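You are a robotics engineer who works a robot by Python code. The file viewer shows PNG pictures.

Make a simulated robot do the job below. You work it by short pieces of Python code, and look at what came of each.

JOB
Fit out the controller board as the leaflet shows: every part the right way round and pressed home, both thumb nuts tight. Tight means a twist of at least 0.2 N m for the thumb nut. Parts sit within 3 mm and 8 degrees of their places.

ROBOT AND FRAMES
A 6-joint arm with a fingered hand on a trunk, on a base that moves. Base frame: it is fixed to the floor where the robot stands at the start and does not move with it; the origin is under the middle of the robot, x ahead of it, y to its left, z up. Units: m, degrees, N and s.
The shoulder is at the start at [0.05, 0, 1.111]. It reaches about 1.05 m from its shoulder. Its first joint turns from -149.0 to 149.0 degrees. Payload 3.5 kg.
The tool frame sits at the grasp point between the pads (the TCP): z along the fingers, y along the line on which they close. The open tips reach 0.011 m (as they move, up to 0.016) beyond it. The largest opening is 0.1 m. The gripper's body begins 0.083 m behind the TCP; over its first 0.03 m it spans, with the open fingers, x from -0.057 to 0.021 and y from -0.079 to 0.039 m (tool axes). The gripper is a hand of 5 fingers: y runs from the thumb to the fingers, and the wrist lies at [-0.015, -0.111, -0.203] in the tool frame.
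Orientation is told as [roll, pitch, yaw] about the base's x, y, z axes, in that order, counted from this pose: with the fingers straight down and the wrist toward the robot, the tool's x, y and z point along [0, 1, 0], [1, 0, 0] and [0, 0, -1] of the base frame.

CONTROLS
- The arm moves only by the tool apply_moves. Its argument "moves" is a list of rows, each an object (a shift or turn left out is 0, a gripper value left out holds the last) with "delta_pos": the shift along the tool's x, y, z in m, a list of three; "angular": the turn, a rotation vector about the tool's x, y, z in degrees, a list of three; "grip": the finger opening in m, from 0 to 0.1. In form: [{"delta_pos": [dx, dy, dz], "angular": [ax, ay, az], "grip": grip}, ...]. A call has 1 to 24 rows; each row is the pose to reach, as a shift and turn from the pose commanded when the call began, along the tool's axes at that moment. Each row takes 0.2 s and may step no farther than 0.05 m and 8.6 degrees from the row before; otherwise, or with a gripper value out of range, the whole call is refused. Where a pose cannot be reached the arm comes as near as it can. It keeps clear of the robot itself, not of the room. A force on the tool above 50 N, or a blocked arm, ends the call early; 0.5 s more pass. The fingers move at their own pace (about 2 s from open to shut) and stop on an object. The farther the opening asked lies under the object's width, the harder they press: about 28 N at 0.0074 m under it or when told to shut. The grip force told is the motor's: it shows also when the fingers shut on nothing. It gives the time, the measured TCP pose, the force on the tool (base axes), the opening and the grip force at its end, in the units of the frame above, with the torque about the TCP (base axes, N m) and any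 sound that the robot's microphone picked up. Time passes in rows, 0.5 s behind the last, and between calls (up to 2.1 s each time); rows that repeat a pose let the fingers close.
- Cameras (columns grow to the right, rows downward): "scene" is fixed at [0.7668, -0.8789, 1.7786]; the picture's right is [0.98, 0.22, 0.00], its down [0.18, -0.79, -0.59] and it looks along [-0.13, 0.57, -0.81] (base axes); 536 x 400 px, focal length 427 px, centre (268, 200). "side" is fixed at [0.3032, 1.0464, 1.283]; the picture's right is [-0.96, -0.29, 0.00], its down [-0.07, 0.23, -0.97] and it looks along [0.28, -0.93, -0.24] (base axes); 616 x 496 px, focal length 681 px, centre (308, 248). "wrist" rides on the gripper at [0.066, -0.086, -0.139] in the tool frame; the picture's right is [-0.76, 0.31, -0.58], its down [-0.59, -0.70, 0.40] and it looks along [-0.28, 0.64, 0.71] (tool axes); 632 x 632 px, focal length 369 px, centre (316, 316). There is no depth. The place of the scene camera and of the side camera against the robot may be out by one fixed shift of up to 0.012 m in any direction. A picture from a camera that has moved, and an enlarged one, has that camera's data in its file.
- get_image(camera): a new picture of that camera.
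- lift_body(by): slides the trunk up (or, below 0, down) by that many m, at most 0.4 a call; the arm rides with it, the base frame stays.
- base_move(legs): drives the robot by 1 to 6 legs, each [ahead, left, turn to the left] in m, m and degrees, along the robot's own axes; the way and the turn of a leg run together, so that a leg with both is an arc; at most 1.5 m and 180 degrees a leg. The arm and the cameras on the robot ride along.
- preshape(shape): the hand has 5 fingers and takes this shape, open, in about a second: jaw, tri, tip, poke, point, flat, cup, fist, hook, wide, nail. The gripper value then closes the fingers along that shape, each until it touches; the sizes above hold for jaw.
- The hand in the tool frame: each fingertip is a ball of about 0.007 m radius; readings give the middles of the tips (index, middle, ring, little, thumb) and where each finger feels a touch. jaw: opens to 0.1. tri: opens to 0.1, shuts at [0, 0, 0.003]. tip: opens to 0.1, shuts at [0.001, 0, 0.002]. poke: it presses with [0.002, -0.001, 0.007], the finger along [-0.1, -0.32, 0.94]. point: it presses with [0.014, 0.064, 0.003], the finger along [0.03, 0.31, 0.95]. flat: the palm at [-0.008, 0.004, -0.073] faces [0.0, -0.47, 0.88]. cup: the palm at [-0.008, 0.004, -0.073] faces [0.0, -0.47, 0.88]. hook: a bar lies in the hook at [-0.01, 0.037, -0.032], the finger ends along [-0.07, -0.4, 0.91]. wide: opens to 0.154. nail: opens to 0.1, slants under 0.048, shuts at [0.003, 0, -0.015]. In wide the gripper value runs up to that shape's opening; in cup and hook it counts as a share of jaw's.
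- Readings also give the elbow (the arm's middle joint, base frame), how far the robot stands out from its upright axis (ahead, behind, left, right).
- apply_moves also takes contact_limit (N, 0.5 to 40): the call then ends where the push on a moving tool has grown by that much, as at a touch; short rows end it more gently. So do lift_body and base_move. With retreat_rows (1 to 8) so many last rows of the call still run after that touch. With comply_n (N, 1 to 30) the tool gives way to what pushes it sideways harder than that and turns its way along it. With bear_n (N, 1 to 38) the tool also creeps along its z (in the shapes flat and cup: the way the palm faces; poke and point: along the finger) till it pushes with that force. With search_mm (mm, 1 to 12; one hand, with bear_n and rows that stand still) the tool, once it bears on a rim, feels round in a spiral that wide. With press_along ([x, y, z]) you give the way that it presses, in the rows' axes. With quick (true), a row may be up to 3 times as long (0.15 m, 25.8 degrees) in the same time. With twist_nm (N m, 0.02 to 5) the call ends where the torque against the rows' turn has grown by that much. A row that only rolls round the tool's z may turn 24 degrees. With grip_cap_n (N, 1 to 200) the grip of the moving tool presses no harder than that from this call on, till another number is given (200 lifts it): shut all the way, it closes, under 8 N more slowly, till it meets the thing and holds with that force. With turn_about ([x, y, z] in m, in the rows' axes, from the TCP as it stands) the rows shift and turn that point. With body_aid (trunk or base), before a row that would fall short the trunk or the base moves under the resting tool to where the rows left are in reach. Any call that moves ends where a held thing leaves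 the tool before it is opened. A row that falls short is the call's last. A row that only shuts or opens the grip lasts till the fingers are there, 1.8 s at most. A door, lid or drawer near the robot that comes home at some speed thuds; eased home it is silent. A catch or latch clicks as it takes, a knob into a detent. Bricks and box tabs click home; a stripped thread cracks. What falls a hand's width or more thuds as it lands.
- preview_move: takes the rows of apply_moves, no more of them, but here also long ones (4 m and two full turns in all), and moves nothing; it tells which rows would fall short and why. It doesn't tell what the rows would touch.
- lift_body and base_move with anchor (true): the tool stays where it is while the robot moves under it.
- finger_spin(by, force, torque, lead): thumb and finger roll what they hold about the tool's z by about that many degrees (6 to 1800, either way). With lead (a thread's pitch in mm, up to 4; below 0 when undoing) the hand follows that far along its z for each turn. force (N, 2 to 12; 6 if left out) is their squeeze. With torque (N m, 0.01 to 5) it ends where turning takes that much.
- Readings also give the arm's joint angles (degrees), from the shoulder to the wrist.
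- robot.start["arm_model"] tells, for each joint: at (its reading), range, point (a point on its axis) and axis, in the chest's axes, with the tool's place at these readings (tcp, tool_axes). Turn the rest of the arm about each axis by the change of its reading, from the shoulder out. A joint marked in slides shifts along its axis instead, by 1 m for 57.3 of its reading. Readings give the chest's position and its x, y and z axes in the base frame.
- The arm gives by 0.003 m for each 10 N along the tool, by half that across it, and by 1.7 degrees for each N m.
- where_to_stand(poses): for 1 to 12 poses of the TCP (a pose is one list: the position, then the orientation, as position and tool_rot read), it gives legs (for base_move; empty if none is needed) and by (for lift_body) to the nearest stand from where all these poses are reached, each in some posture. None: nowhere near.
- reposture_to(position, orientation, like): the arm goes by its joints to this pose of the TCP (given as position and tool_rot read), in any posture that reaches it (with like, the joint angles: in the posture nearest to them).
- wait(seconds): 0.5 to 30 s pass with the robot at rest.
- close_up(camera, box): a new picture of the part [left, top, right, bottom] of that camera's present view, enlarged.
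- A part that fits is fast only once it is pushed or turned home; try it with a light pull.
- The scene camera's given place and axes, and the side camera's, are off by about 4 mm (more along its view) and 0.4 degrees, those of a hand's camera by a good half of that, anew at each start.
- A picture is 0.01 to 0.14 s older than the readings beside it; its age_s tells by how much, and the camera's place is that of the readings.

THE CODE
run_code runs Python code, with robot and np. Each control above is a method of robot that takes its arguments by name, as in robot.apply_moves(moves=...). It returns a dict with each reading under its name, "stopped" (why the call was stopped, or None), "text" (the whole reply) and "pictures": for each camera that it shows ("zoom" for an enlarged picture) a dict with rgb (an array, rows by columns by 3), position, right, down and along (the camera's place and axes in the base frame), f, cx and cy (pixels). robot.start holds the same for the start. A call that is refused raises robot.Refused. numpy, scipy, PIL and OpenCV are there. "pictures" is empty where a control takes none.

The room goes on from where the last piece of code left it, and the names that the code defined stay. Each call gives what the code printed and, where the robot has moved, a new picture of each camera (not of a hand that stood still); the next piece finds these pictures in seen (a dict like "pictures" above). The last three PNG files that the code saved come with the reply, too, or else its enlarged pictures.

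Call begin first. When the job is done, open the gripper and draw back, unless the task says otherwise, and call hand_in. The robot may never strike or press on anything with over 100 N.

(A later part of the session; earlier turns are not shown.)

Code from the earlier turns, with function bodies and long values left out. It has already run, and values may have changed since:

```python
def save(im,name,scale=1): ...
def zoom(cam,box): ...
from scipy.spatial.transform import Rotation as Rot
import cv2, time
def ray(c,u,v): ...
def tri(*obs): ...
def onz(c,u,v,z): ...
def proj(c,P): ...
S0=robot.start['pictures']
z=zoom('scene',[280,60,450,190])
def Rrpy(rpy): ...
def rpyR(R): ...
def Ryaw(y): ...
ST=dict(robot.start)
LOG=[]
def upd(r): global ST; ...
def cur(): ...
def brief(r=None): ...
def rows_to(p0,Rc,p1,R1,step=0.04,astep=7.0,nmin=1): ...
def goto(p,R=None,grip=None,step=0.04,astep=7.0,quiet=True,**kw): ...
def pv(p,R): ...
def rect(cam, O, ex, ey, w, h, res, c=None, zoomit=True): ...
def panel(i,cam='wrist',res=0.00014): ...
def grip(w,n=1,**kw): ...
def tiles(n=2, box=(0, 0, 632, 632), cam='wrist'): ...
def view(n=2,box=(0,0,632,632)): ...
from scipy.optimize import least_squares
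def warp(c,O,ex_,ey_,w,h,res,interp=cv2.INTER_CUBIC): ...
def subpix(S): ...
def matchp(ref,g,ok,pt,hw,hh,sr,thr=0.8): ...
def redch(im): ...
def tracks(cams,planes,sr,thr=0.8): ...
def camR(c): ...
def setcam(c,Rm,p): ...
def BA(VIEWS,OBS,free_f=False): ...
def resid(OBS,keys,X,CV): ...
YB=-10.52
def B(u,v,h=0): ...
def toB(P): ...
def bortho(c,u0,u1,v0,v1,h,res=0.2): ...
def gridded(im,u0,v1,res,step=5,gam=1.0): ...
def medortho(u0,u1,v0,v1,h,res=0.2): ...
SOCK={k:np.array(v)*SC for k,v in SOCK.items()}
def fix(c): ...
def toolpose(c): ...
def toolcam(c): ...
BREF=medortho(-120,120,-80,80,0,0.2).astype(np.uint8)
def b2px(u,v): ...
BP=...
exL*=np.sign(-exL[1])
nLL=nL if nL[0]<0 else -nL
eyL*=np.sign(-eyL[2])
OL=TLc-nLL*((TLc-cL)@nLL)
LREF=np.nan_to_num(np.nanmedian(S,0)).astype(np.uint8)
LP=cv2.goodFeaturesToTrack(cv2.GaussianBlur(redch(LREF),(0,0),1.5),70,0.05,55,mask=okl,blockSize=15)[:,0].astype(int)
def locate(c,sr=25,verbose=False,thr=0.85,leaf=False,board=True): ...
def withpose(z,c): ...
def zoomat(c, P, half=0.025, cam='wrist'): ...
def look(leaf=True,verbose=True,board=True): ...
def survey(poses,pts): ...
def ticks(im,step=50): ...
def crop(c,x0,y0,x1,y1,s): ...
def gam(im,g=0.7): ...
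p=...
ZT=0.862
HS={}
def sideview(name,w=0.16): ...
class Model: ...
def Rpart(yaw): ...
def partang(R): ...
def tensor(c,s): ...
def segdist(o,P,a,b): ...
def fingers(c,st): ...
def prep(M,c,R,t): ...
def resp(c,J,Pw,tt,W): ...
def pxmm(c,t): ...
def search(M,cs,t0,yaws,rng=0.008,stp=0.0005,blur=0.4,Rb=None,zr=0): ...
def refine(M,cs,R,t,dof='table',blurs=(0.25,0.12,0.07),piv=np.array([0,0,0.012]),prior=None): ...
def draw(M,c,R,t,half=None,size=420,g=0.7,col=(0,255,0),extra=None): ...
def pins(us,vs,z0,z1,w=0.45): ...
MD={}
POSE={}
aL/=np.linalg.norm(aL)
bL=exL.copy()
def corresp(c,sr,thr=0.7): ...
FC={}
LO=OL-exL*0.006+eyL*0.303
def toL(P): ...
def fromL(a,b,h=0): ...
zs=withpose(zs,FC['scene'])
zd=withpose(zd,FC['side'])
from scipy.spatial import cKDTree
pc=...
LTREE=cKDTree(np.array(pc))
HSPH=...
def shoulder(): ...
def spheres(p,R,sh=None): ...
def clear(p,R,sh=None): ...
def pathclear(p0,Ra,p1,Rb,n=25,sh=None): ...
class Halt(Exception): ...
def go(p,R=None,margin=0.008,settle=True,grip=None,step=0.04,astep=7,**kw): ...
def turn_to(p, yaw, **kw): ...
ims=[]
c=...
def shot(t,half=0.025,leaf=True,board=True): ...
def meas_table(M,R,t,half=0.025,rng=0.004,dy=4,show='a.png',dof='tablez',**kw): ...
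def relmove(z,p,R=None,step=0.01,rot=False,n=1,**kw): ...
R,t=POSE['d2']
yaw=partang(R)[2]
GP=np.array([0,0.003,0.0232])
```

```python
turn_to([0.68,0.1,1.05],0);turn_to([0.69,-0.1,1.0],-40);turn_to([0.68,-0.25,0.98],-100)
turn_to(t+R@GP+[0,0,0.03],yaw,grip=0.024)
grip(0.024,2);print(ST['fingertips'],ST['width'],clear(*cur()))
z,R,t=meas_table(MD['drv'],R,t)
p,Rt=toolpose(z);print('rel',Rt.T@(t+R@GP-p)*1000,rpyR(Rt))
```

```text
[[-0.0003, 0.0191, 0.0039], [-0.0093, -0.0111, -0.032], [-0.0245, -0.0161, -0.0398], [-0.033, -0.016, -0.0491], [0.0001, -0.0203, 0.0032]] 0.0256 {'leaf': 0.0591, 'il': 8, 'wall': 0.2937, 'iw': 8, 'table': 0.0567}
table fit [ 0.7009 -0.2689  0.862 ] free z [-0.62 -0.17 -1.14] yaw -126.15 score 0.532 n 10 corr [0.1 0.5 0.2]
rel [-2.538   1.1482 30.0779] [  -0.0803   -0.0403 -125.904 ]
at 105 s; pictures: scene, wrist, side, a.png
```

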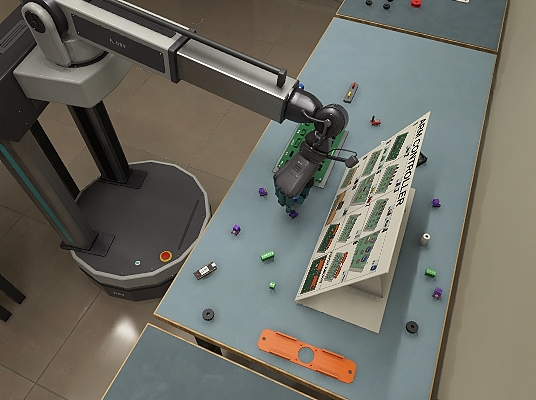

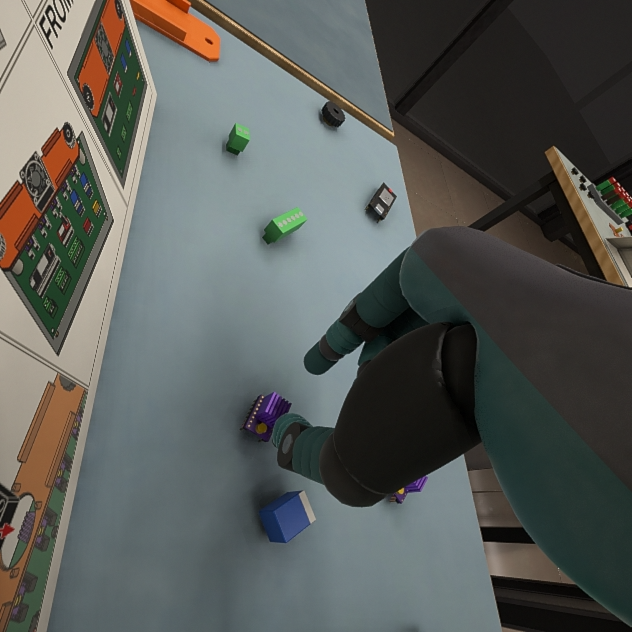

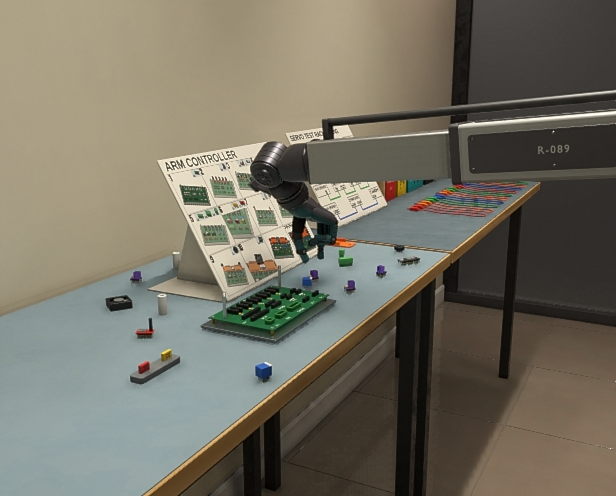

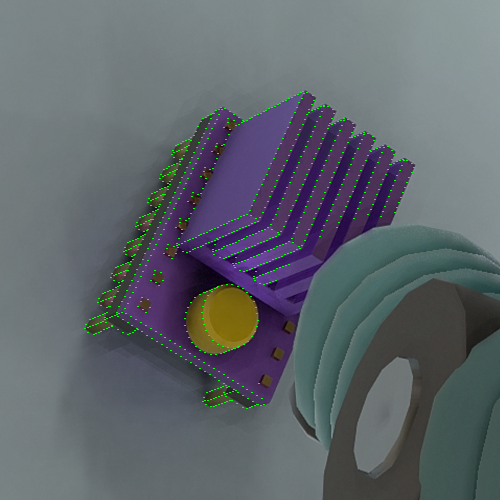

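```python
R,t=POSE['d2']
r=relmove(z,t+R@GP+[0,0,0.001],contact_limit=4);brief()
z,R,t=meas_table(MD['drv'],R,t,dof='table')
p,Rt=toolpose(z);print('rel',Rt.T@(t+R@GP-p)*1000,rpyR(Rt))
def sidezoom(P,half=0.03,cams=('side','scene')):
    return [zoomat(FC[k],P,half,k) for k in cams]
def hs(ims):
    H=max(i.shape[0] for i in ims);return np.hstack([np.pad(i,((0,H-i.shape[0]),(0,0),(0,0))) for i in ims])
save(hs([gam(q['rgb']) for q in sidezoom(t+[0,0,0.02])]),'b.png')
```

```text
t 106.7 p [0.6988, -0.2684, 0.8854] rot [-0.1, 0.0, -126.0] F [0.0, 0.4, -0.4] T [-0.02, 0.01, -0.02] w 0.0256 gf 0.2 stop None
table fit [ 0.701  -0.2689  0.862 ] free z [-0.71 -0.21 -1.1 ] yaw -126.15 score 0.544 n 8 corr [ 0.9 -0.5  0.4]
rel [1.2266 1.6114 1.3999] [  -0.0465   -0.0569 -125.8927]
at 107 s; pictures: scene, wrist, side, a.png, b.png
```

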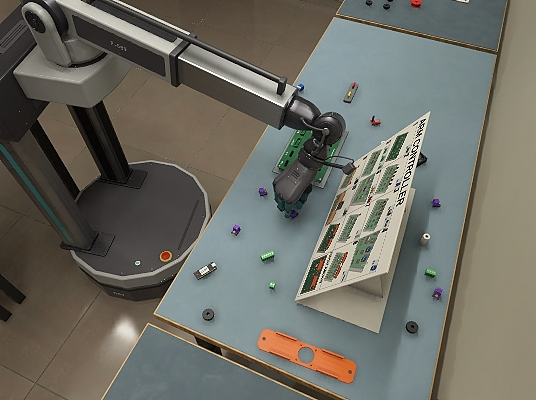

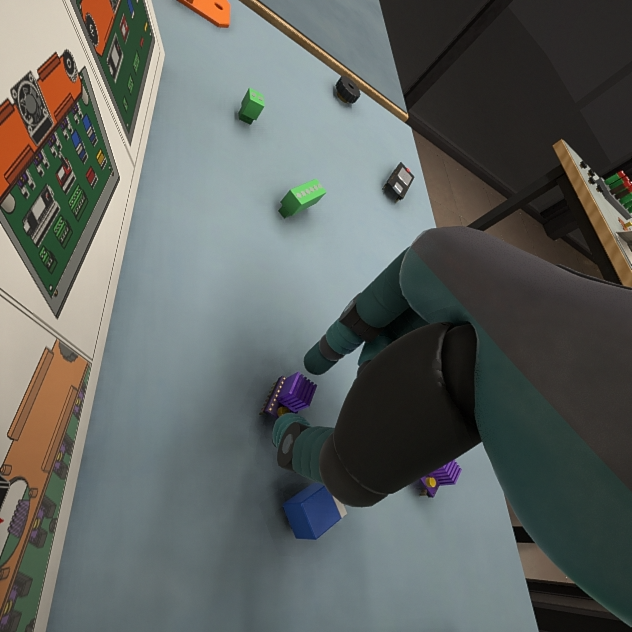

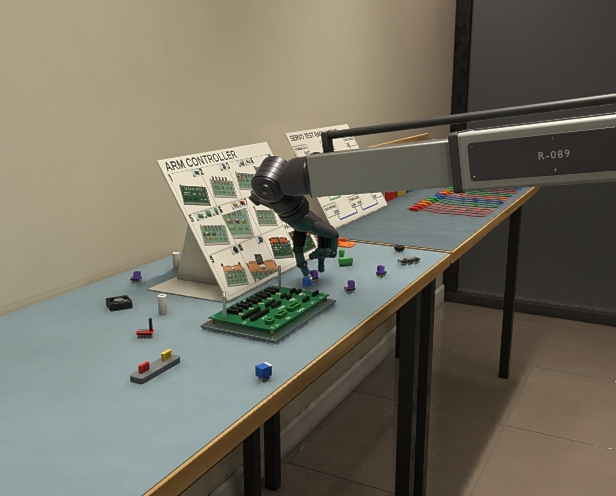

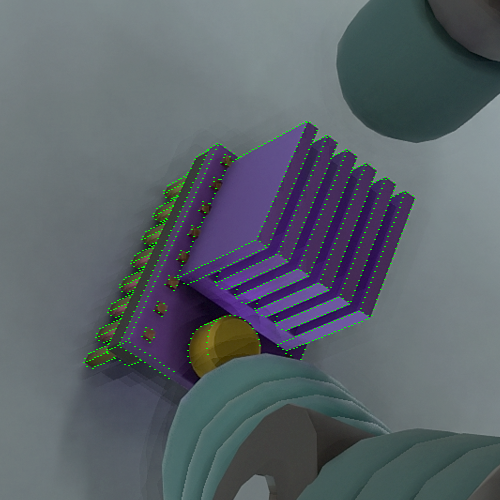

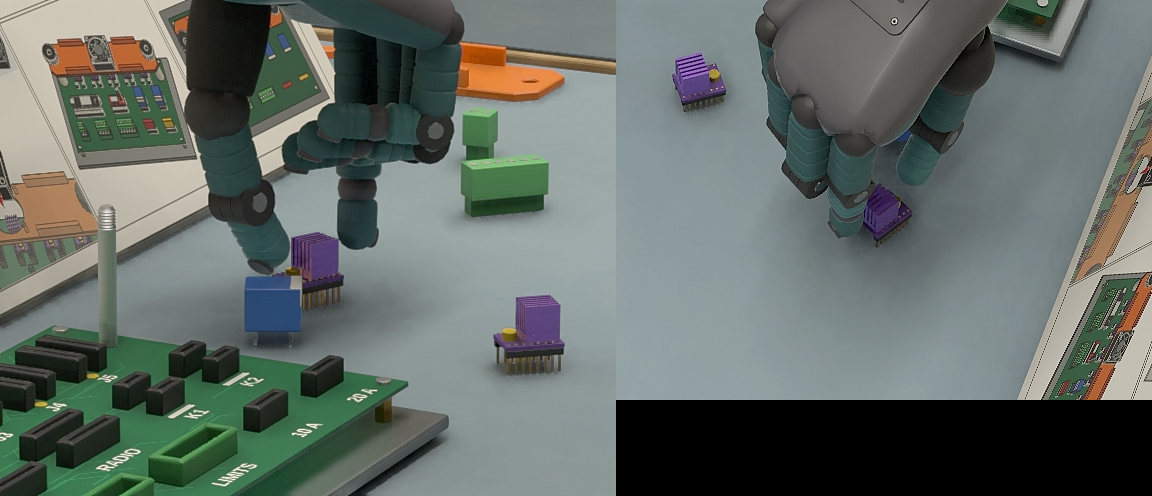

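```python
def servo_table(M,R,t,z,GP,tol=0.0005,half=0.025,**kw):
    for i in range(6):
        p,Rt=toolpose(z);e=Rt.T@(t+R@GP-p)
        if abs(e).max()<tol: break
        r=relmove(z,t+R@GP,contact_limit=4)
        z,R,t=meas_table(M,R,t,dof='table',rng=0.002,dy=0,show=None,half=half,**kw)
        if r['stopped']: break
    p,Rt=toolpose(z);print('servo rest',(Rt.T@(t+R@GP-p)*1000).round(2));return z,R,t
z,R,t=servo_table(MD['drv'],R,t,z,GP)
p,Rt=toolpose(z);HOLD=(Rt.T@R,Rt.T@(t-p))
r=grip(0.0,2,grip_cap_n=8);print(r['text'])
def meas_hand(M,HOLD,half=0.025,rng=0.002,show='a.png',loc=False,zsig=0.0007,wide=True):
    c=robot.get_image(camera='wrist')['pictures']['wrist']
    c=locate(c,thr=0.8) if loc else fix(c)
    p,Rt=toolpose(c);R=Rt@HOLD[0];t=p+Rt@HOLD[1]
    z=zoomat(c,t+R[:,2]*0.012,half);z['caps']=fingers(z,ST);z['n']=c.get('n',0)
    piv=R.T@(p+Rt@[0,0,0.003]-t);z0=(t+R@piv)
    def prior(Rn,tn): return 0.01*(((tn+Rn@piv-z0)@Rt[:,2])/zsig)**2
    cand=[(R,t)]
    if wide:
        bs=[]
        for rv in [(0,0,0)]+[tuple(np.eye(3)[k]*s) for k in range(3) for s in (-8,-4,4,8)]:
            Rn=R@Rot.from_rotvec(rv,degrees=True).as_matrix();tn=z0-Rn@piv
            b=search(M,[z],tn,[0],rng,Rb=lambda y:Rn)[0];bs.append(b)
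        bs.sort(key=lambda b:-b[0]);cand=[(b[2],b[3]) for b in bs[:3]]
    res=[refine(M,[z],Rn,tn,'all',piv=piv,prior=prior) for Rn,tn in cand]
    Rn,tn,s=max(res,key=lambda q:q[2])
    H=(Rt.T@Rn,Rt.T@(tn-p))
    print('hand fit: change',((H[1]-HOLD[1])*1000).round(2),'ang',partang(Rn).round(2),'origin in tool',(H[1]*1000).round(2),'score',round(s,3))
    if show: save(draw(M,z,Rn,tn,size=500,half=half*900),show)
    return z,H
z,H1=meas_hand(MD['drv'],HOLD)
save(hs([draw(MD['drv'],q,toolpose(z)[1]@H1[0],toolpose(z)[0]+toolpose(z)[1]@H1[1],half=30) for q in sidezoom(t+[0,0,0.02])]),'b.png')
```

```text
table fit [ 0.7009 -0.269   0.862 ] free z [-0.72 -0.2  -1.12] yaw -126.1 score 0.547 n 8 corr [ 0.2  0.5 -0.1]
table fit [ 0.7009 -0.2689  0.862 ] free z [-0.71 -0.22 -1.09] yaw -126.13 score 0.547 n 8 corr [ 0.   0.4 -0.1]
servo rest [0.44 0.08 0.17]
time_s: 110.0
position: [0.6986, -0.2704, 0.8847]
tool_rot: [-0.1, 0.0, -126.0]
wrist_force: [-0.6, 0.0, 0.4]
mean force: [0.0, 0.01, -0.05]
ft_torque: [0.01, -0.01, 0.03]
width: 0.009
grasp_force: 7.9
shape: tip
fingertips: [[0.001, 0.0158, 0.0031], [-0.0087, -0.0131, -0.0365], [-0.0224, -0.0192, -0.047], [-0.0304, -0.0179, -0.0566], [0.0013, -0.0079, 0.0019]]
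touch: [[0.0012, 0.0111, 0.0031], -, -, -, [0.0016, -0.0005, 0.0035]]
joint angles: [13.8, 81.2, 0.0, 14.4, -34.1, -95.9, 113.0]
elbow: [0.6559, -0.151, 1.1045]
joints allow a turn about the tool's z of: [40.0, -250.0]
trunk travel left (down, up): [-0.696, 0.014]
robot x, y, heading: [-0.0031, 0.0028, -0.0]
stands out: [0.833, 0.315, 0.31, 0.313]
chest position: [-0.0004, 0.0007, 1.1991]
chest axes: [[1.0, 0.0, 0.0004], [0.0, 1.0, -0.0002], [-0.0004, 0.0002, 1.0]]
hand fit: change [-0.32  1.11 -0.1 ] ang [  -0.51    2.86 -125.34] origin in tool [ 0.16 -1.82 23.27] score 0.4
at 110 s; pictures: scene, wrist, side, a.png, b.png
```

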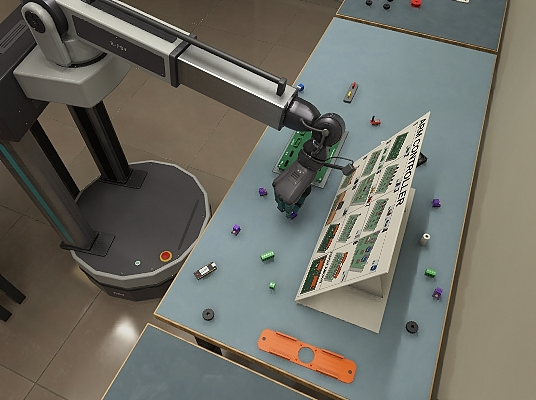

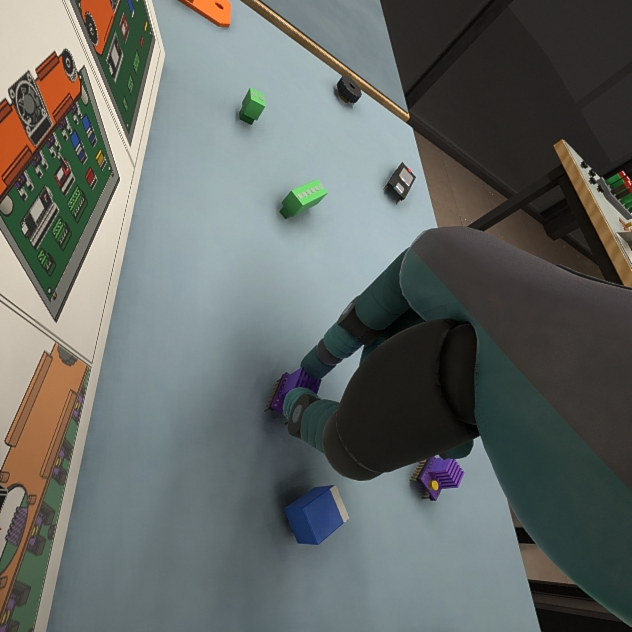

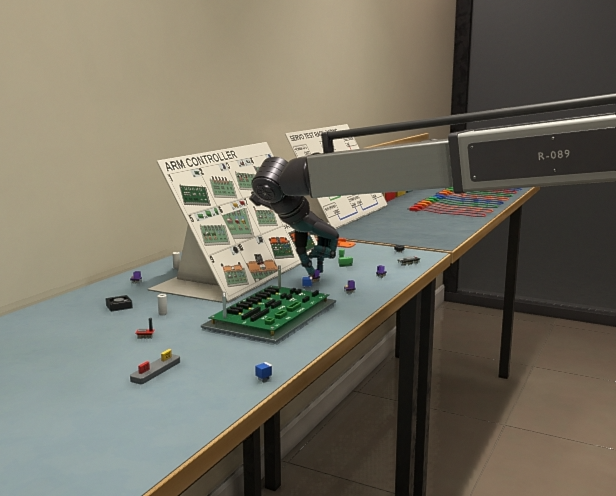

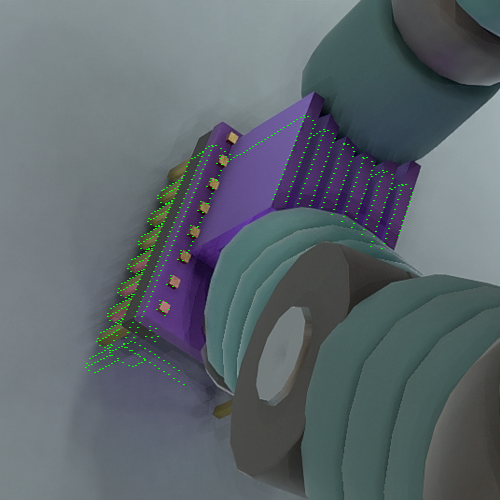

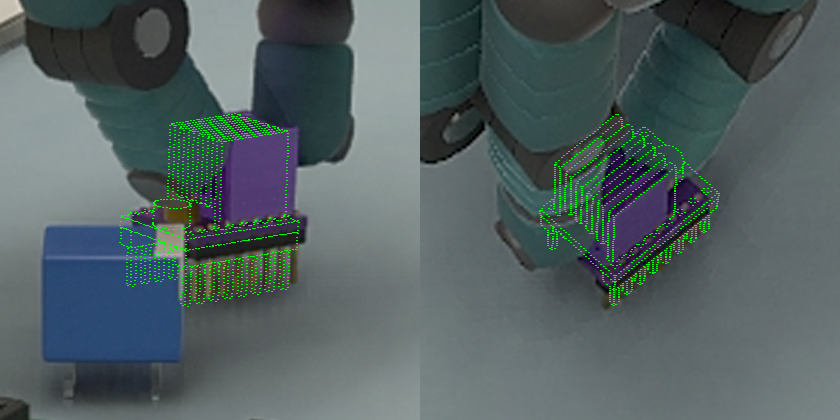

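```python
def up(d,step=0.008,**kw):
    p0,Rc=cur();return upd(robot.apply_moves(moves=rows_to(p0,Rc,p0+[0,0,d],Rc,step),**kw))
r=up(0.03);brief();print(r['fingertips'],r.get('touch'))
H0=(HOLD[0],HOLD[1]+[0,0.004,0])
z,H1=meas_hand(MD['drv'],H0,rng=0.004)
def handviews(M,z,H,name='b.png',half=25,cams=('side','scene')):
    p,Rt=toolpose(z);R=Rt@H[0];t=p+Rt@H[1]
    save(hs([draw(M,q,R,t,half=half) for q in sidezoom(t+[0,0,0.012],cams=cams)]),name)
handviews(MD['drv'],z,H1)
```

```text
t 111.3 p [0.701, -0.2724, 0.9152] rot [-0.1, 0.0, -126.0] F [0.5, 0.3, 0.7] T [0.02, 0.02, -0.03] w 0.0076 gf 8.4 stop None
[[0.001, 0.0158, 0.0031], [-0.0096, -0.0154, -0.045], [-0.0232, -0.0194, -0.0555], [-0.032, -0.0168, -0.0634], [-0.0001, -0.0066, 0.0027]] [[0.0013, 0.0115, 0.0028], None, None, None, [0.001, -0.0011, 0.0031]]
hand fit: change [0.03 0.65 0.37] ang [  -0.29    0.57 -123.25] origin in tool [ 0.52  1.72 23.74] score 0.611
at 111 s; pictures: scene, wrist, side, a.png, b.png
```

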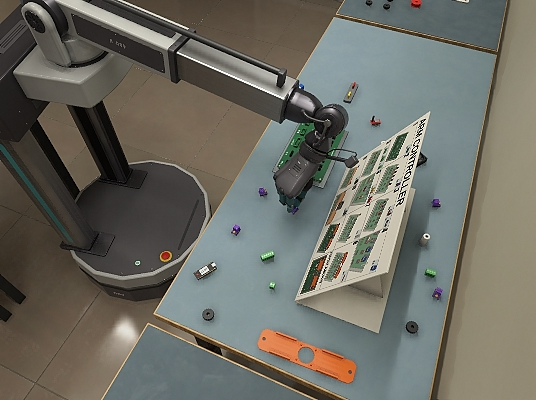

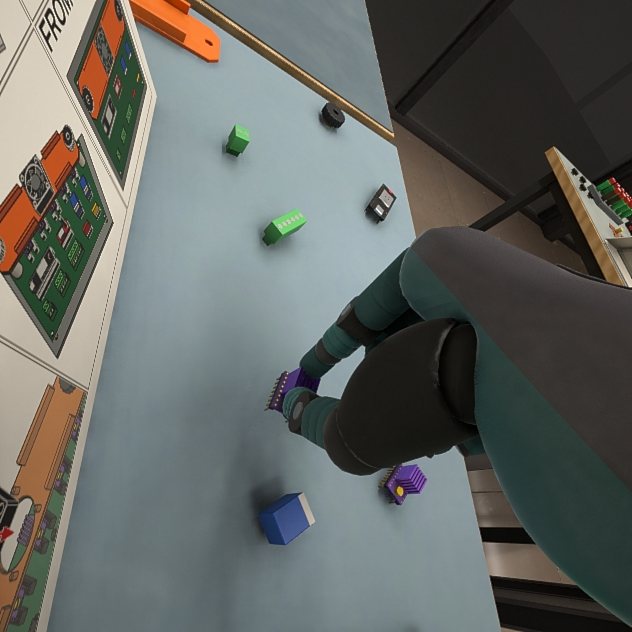

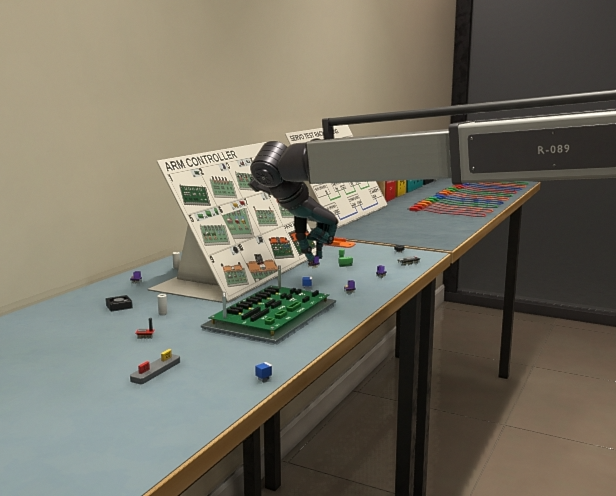

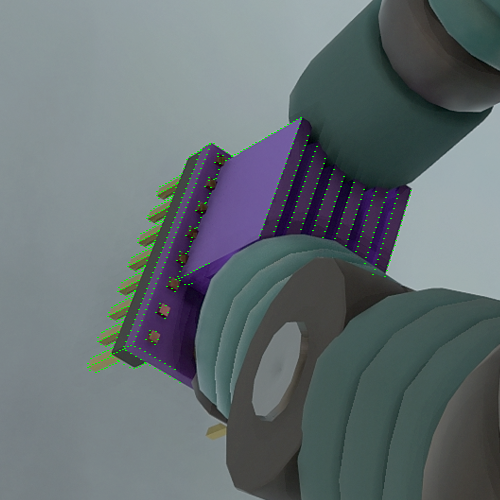

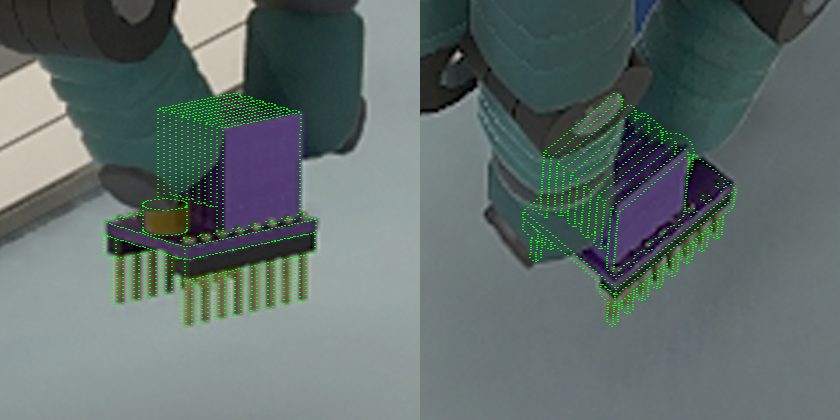

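```python
def toolfor(H,Rp,tp):
    Rt=Rp@H[0].T;return tp-Rt@H[1],Rt
def meas_board(M,H,half=0.025,rng=0.001,side=True,show=None,wide=False):
    c=locate(robot.get_image(camera='wrist')['pictures']['wrist'],thr=0.8)
    p,Rt=toolpose(c);R=Rt@H[0];t=p+Rt@H[1]
    z=zoomat(c,t+R[:,2]*0.012,half);z['caps']=fingers(z,ST);z['n']=c['n'];cs=[z]
    if side:
        q=zoomat(FC['side'],t+R[:,2]*0.012,0.03,'side');q['caps']=z['caps'];cs.append(q)
    piv=R.T@(p+Rt@[0,0,0.003]-t);z0=t+R@piv
    def prior(Rn,tn): return 0.005*(((tn+Rn@piv-z0)@Rt[:,2])/0.0007)**2
    bs=[]
    for rv in [(0,0,0)]+([tuple(np.eye(3)[k]*s) for k in range(3) for s in (-8,-4,4,8)] if wide else []):
        Rn=R@Rot.from_rotvec(rv,degrees=True).as_matrix();tn=z0-Rn@piv
        bs.append(search(M,cs,tn,[0],rng,Rb=lambda y:Rn,zr=0.001 if wide else 0)[0])
    bs.sort(key=lambda b:-b[0])
    Rn,tn,s=max([refine(M,cs,b[2],b[3],'all',piv=piv,prior=prior) for b in bs[:2]],key=lambda q:q[2])
    Hn=(Rt.T@Rn,Rt.T@(tn-p));z['cs']=cs[1:];z['part']=(Rn,tn);z['score']=s
    if show: save(hs([draw(M,q,Rn,tn,size=460,half=half*900) for q in cs]),show)
    return z,Hn
def perr(z,key,yaw=None):
    Rn,tn=z['part'];b=toB(tn);b[:2]-=SOCK[key];an=Rot.from_matrix(Rpart(YB if yaw is None else yaw).T@Rn).as_rotvec(degrees=True)
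    print(key,'off u,v,h',b.round(2),'ang',an.round(2),'score',round(z['score'],3),'n',z['n'],'F',ST['wrist_force'],'w',ST['width'],'gf',ST['grasp_force']);return b,an
def align(M,H,key,h,tol=0.35,atol=0.7,yaw=None,n=7,show='a.png',off=(0,0),**kw):
    Rp=Rpart(YB if yaw is None else yaw)
    for i in range(n):
        z,H=meas_board(M,H,**kw);b,an=perr(z,key,yaw)
        if z['n']<4: raise Halt('not localised')
        if abs(b[:2]-off).max()<tol and abs(b[2]-h)<0.8 and abs(an).max()<atol: break
        if i==n-1: print('not converged');break
        rot=abs(an).max()>atol
        tp=B(*(SOCK[key]+off),h)
        p,Rt=toolfor(H,Rp if rot else z['part'][0],tp)
        r=relmove(z,p,Rt,rot=rot,contact_limit=3)
        if r['stopped']: z,H=meas_board(M,H,**kw);perr(z,key,yaw);break
    if show: save(hs([draw(M,q,*z['part'],size=460,half=kw.get('half',0.025)*900) for q in [z]+z['cs']]),show)
    return z,H
up(0.07,0.02)
p,Rt=toolfor(H1,Rpart(YB),B(*SOCK['J1'],22))
turn_to([0.70,-0.15,0.99],-70);go(p+[0,0,0.05],Rt);go(p,Rt)
z,H=align(MD['drv'],H1,'J1',11)
```

```text
t 117.2 p [0.7557, 0.0021, 0.9782] rot [-0.1, -0.6, -16.3] F [0.5, 0.1, 0.5] T [0.0, -0.03, 0.0] w 0.0 gf 4.2 stop stopped in row 10: the held thing left the tool; the commanded pose is now the measured one
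Traceback (most recent call last):
  File "code32", line 40, in <module>
    turn_to([0.70,-0.15,0.99],-70);go(p+[0,0,0.05],Rt);go(p,Rt)
                                   ~~^^^^^^^^^^^^^^^^^
  File "code26", line 41, in go
    if r['stopped']: brief(); raise Halt(r['stopped'])
                              ^^^^^^^^^^^^^^^^^^^^^^^^
Halt: stopped in row 10: the held thing left the tool; the commanded pose is now the measured one
at 117 s; pictures: scene, wrist, side
```

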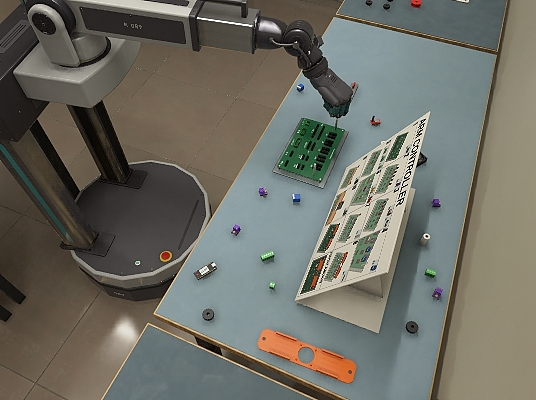

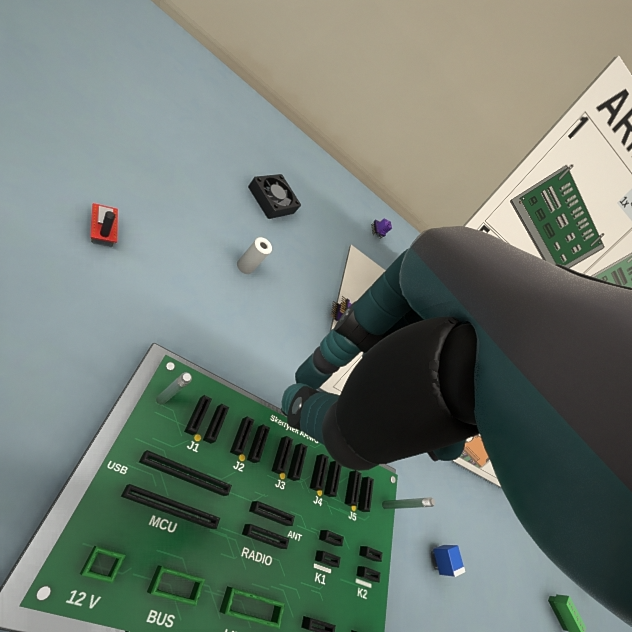

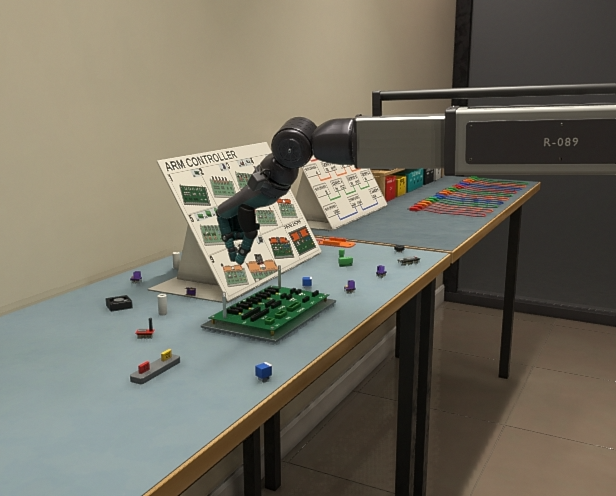

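```python
for l in LOG[-5:]: print(l['time_s'],l['width'],l['grasp_force'],l['fingertips'][0],l['fingertips'][4],l.get('touch'))
print(LOG[-1]['text'])
P=onz(FC['side'],191,293,ZT+0.008);print(P,toL(P))
q=zoomat(FC['side'],P,0.03,'side');c=look();zz=zoomat(c,P,0.04)
save(hs([ticks(gam(q['rgb'])),ticks(gam(zz['rgb']))]),'a.png')
```

```text
110.0 0.009 7.9 [0.001, 0.0158, 0.0031] [0.0013, -0.0079, 0.0019] [[0.0012, 0.0111, 0.0031], None, None, None, [0.0016, -0.0005, 0.0035]]
111.3 0.0076 8.4 [0.001, 0.0158, 0.0031] [-0.0001, -0.0066, 0.0027] [[0.0013, 0.0115, 0.0028], None, None, None, [0.001, -0.0011, 0.0031]]
112.5 0.0076 7.8 [0.0005, 0.0153, 0.0034] [-0.0001, -0.0066, 0.0027] [[0.0005, 0.011, 0.0035], None, None, None, [0.0011, -0.0001, 0.0037]]
114.8 0.0081 7.8 [0.0005, 0.0153, 0.0034] [0.001, -0.0059, 0.0015] [[0.0014, 0.0113, 0.0037], None, None, None, [0.0013, -0.0009, 0.0027]]
117.2 0.0 4.2 [0.0021, 0.0067, 0.0022] [0.0015, -0.0058, 0.0047] None
time_s: 117.2
position: [0.7557, 0.0021, 0.9782]
tool_rot: [-0.1, -0.6, -16.3]
wrist_force: [0.5, 0.1, 0.5]
ft_torque: [0.0, -0.03, 0.0]
width: 0.0
grasp_force: 4.2
shape: tip
fingertips: [[0.0021, 0.0067, 0.0022], [-0.0091, -0.0124, -0.0358], [-0.0241, -0.017, -0.0401], [-0.0331, -0.0151, -0.0494], [0.0015, -0.0058, 0.0047]]
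joint angles: [-1.7, 87.9, 0.0, 6.5, -13.8, -52.5, 23.0]
elbow: [0.5467, 0.0135, 1.1827]
joints allow a turn about the tool's z of: [110.0, -150.0]
trunk travel left (down, up): [-0.696, 0.014]
robot x, y, heading: [-0.0031, 0.0028, -0.0]
stands out: [0.798, 0.315, 0.31, 0.31]
chest position: [-0.0006, 0.0011, 1.1991]
chest axes: [[1.0, 0.0, 0.0005], [0.0, 1.0, -0.0006], [-0.0005, 0.0006, 1.0]]
heard: thud
stopped in row 10: the held thing left the tool; the commanded pose is now the measured one
[ 0.9003 -0.0997  0.87  ] [0.0888 0.004  0.008 ]
locate n 18 18 res 0.029 rot [ 0.0486  0.0254 -0.004 ] mm [-0.7612  0.42   -0.1616]
at 117 s; pictures: a.png
```

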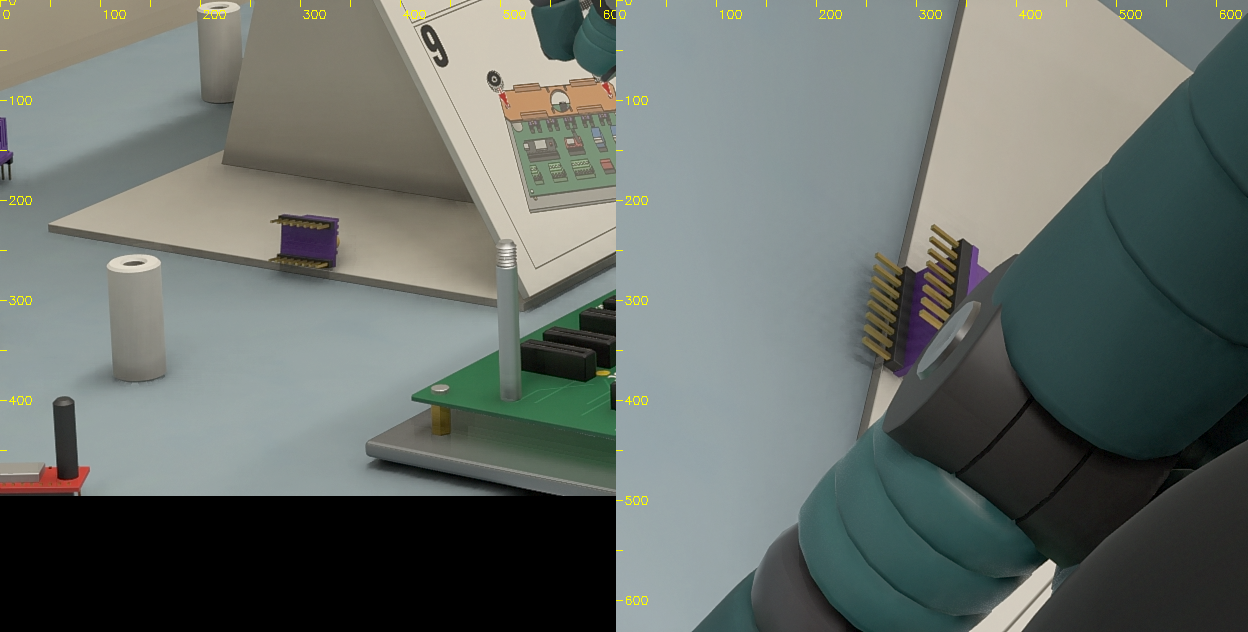

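```python
R,t=POSE['d1'];t=t.copy();t[2]=ZT;yaw=partang(R)[2]+90
GPu=np.array([0.002,0.002,0.0198])
up(0.02);turn_to([0.66,-0.15,0.99],-50,grip=0.026)
turn_to(t+R@GPu+[0,0,0.025],yaw)
grip(0.026,2)
z,R,t=meas_table(MD['drv'],R,t,dof='table')
z,R,t=servo_table(MD['drv'],R,t,z,GPu+[0,0,0.008],tol=0.001)
z,R,t=servo_table(MD['drv'],R,t,z,GPu)
p,Rt=toolpose(z);HOLD=(Rt.T@R,Rt.T@(t-p));print(HOLD[1])
r=grip(0.0,2,grip_cap_n=5);brief();print(r['fingertips'],r.get('touch'))
z,H=meas_hand(MD['drv'],(HOLD[0],HOLD[1]+[0,0.001,0]),rng=0.004)
r=up(0.003)
for i in range(4):
    z,H=meas_hand(MD['drv'],H,rng=0.001,wide=False,zsig=0.003);print(ST['time_s'],ST['width'],ST['grasp_force'],ST.get('touch'))
    upd(robot.wait(seconds=4))
z,H=meas_hand(MD['drv'],H,rng=0.001,wide=False,zsig=0.003)
handviews(MD['drv'],z,H)
```

```text
table fit [ 0.6089 -0.2187  0.862 ] free z [-0.04 -0.52 -0.88] yaw -149.61 score 0.589 n 16 corr [0.3 0.9 0.1]
table fit [ 0.6089 -0.2187  0.862 ] free z [-0.05 -0.78 -1.13] yaw -149.55 score 0.568 n 15 corr [0.1 0.1 1.2]
servo rest [0.29 0.53 0.16]
table fit [ 0.609  -0.2187  0.862 ] free z [-0.05 -0.75 -1.05] yaw -149.51 score 0.579 n 13 corr [-0.3 -0.4 -0.1]
servo rest [ 0.4  -0.15 -0.32]
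[0.0023 0.0018 0.0195]
t 126.0 p [0.6065, -0.2176, 0.8825] rot [0.2, -0.1, -59.7] F [-0.9, -0.2, -0.4] T [0.01, -0.02, 0.01] w 0.0084 gf 4.6 stop None
[[0.0014, 0.0131, 0.0024], [-0.0095, -0.0131, -0.0363], [-0.023, -0.018, -0.0446], [-0.0324, -0.0172, -0.0534], [0.0, -0.0091, 0.003]] [[0.0013, 0.0081, 0.0039], None, None, None, [0.0, -0.0038, 0.0027]]
hand fit: change [-0.32 -0.67  0.15] ang [  -0.84   -0.6  -148.26] origin in tool [ 2.03  2.1  19.64] score 0.588
hand fit: change [ 0.13 -0.28 -0.13] ang [  -0.42   -0.51 -148.05] origin in tool [ 2.16  1.82 19.51] score 0.561
126.7 0.0073 5.0 [[0.0007, 0.0084, 0.0033], None, None, None, [0.0006, -0.004, 0.0022]]
hand fit: change [ 0.44  0.48 -0.1 ] ang [   1.53   -0.47 -149.46] origin in tool [ 2.6   2.3  19.42] score 0.572
130.7 0.007 4.5 [[0.0011, 0.0086, 0.0029], None, None, None, [0.0008, -0.0044, 0.0027]]
hand fit: change [ 0.04 -0.09 -0.02] ang [   1.31   -0.36 -149.57] origin in tool [ 2.65  2.22 19.39] score 0.563
134.7 0.007 4.8 [[0.0016, 0.0076, 0.0032], None, None, None, [0.0005, -0.0033, 0.0031]]
hand fit: change [-0.13  0.54  0.3 ] ang [  -0.21   -0.35 -148.36] origin in tool [ 2.52  2.76 19.69] score 0.576
138.7 0.0077 4.6 [[0.0009, 0.0089, 0.0032], None, None, None, [0.0006, -0.0033, 0.0028]]
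hand fit: change [ 0.24 -0.1  -0.32] ang [   0.37   -0.39 -151.52] origin in tool [ 2.76  2.66 19.37] score 0.573
at 143 s; pictures: scene, wrist, side, a.png, b.png
```

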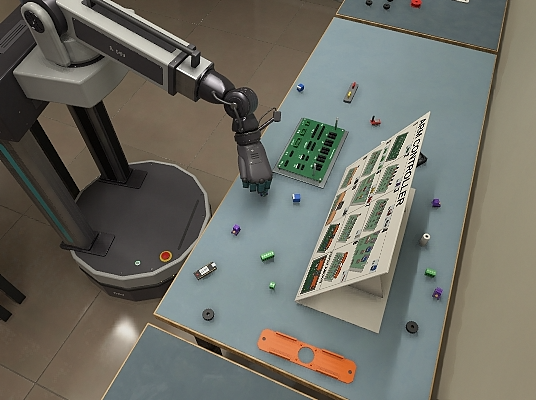

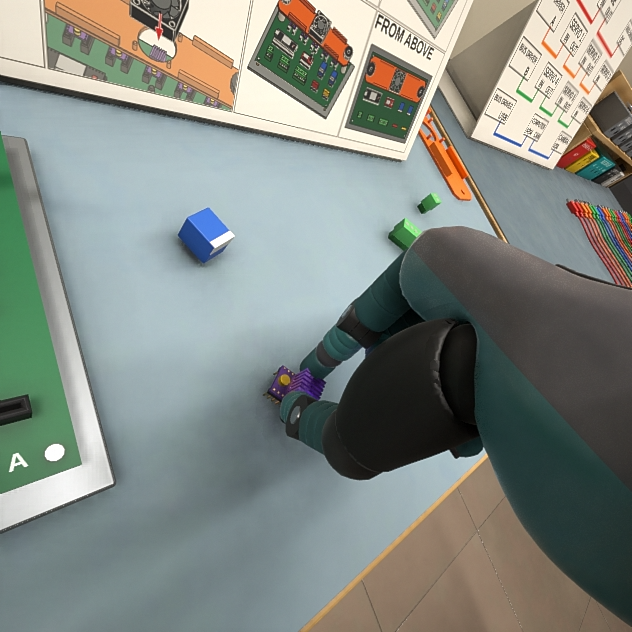

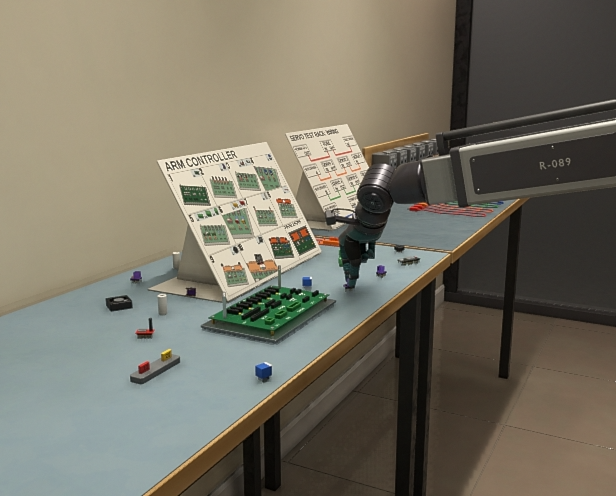

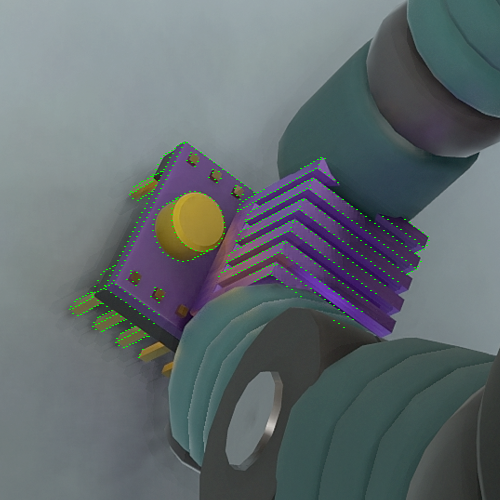

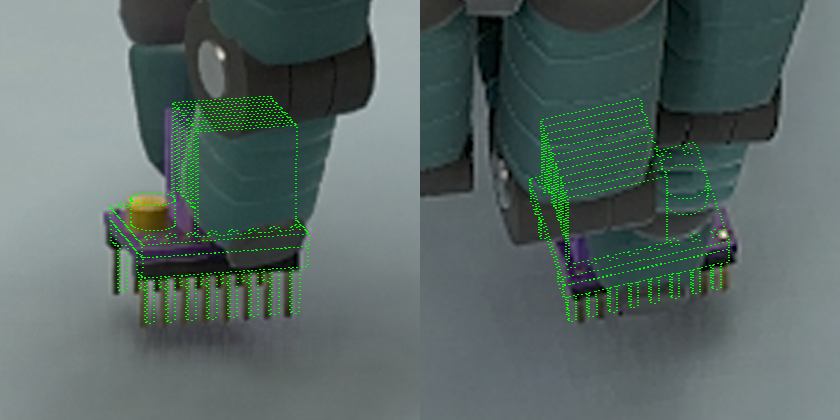

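```python
H1=H
p,Rt=cur()
turn_to([0.625,-0.225,0.889],10,step=0.02,astep=6)
turn_to([0.625,-0.225,0.889],80,step=0.02,astep=6)
z,H=meas_hand(MD['drv'],H1,rng=0.002,zsig=0.003)
print(ST['joint angles'],ST['width'],ST['touch'])
```

```text
hand fit: change [-0.83  0.98  1.16] ang [-0.12 -1.05 -9.7 ] origin in tool [ 1.93  3.64 20.53] score 0.627
[30.6, 80.8, 0.0, 10.9, 34.4, -94.5, -112.1] 0.0075 [[0.001, 0.01, 0.0038], None, None, None, [0.0002, -0.0015, 0.0035]]
at 149 s; pictures: scene, wrist, side, a.png
```

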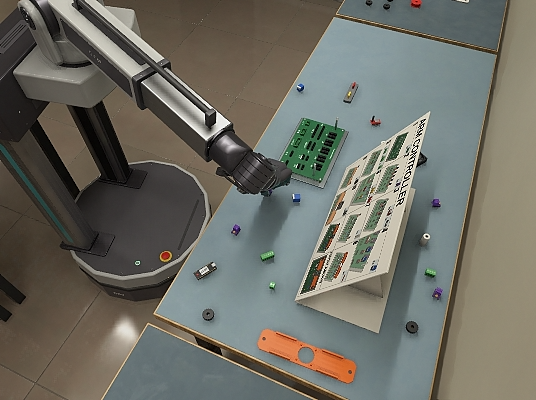

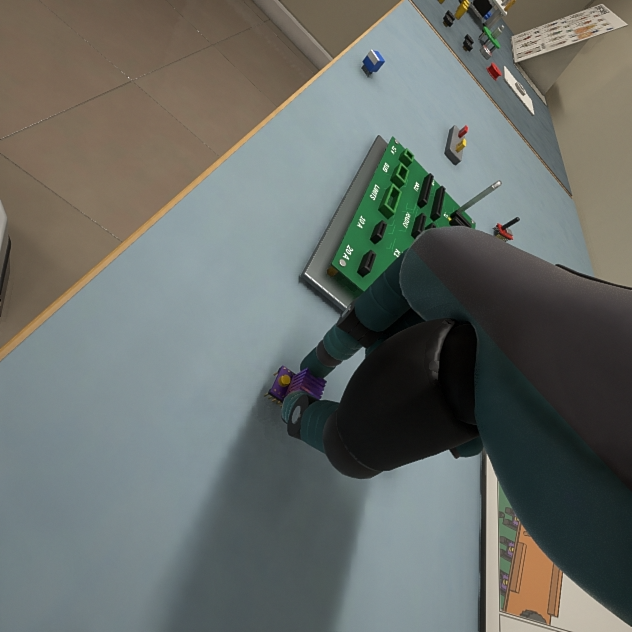

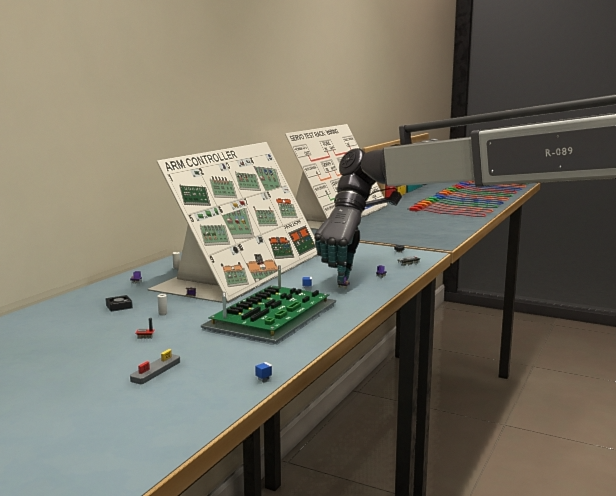

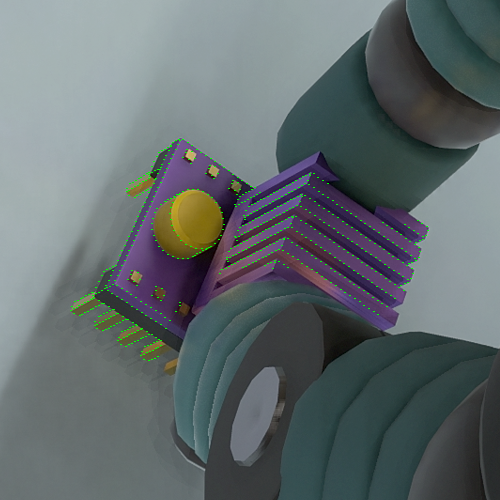

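```python
up(0.04,0.015)
p,Rt=toolfor(H1,Rpart(YB),B(-50,0,24));go(p,Rt,step=0.025)
p,Rt=toolfor(H1,Rpart(YB),B(*SOCK['J1'],19));go(p,Rt,step=0.015,contact_limit=3)
z,H=align(MD['drv'],H1,'J1',11,atol=1.8,n=4,side=False)
handviews(MD['drv'],z,H,half=40)
```

```text
J1 off u,v,h [ 2.01 -0.57 19.42] ang [ 0.01 -0.2   2.12] score 0.699 n 14 F [0.3, 0.8, 0.6] w 0.0085 gf 5.1
J1 off u,v,h [ 0.6  -0.09 13.03] ang [ 0.06 -0.18  0.35] score 0.691 n 14 F [-1.0, -0.7, 0.2] w 0.0086 gf 5.2
J1 off u,v,h [-0.59  0.61 10.29] ang [ 0.05 -0.2   0.34] score 0.68 n 14 F [-0.2, 0.5, 0.3] w 0.0087 gf 4.4
J1 off u,v,h [-0.55  0.53 10.3 ] ang [ 0.06 -0.17  0.34] score 0.685 n 14 F [0.0, -0.3, 0.5] w 0.0087 gf 4.4
not converged
at 156 s; pictures: scene, wrist, side, a.png, b.png
```

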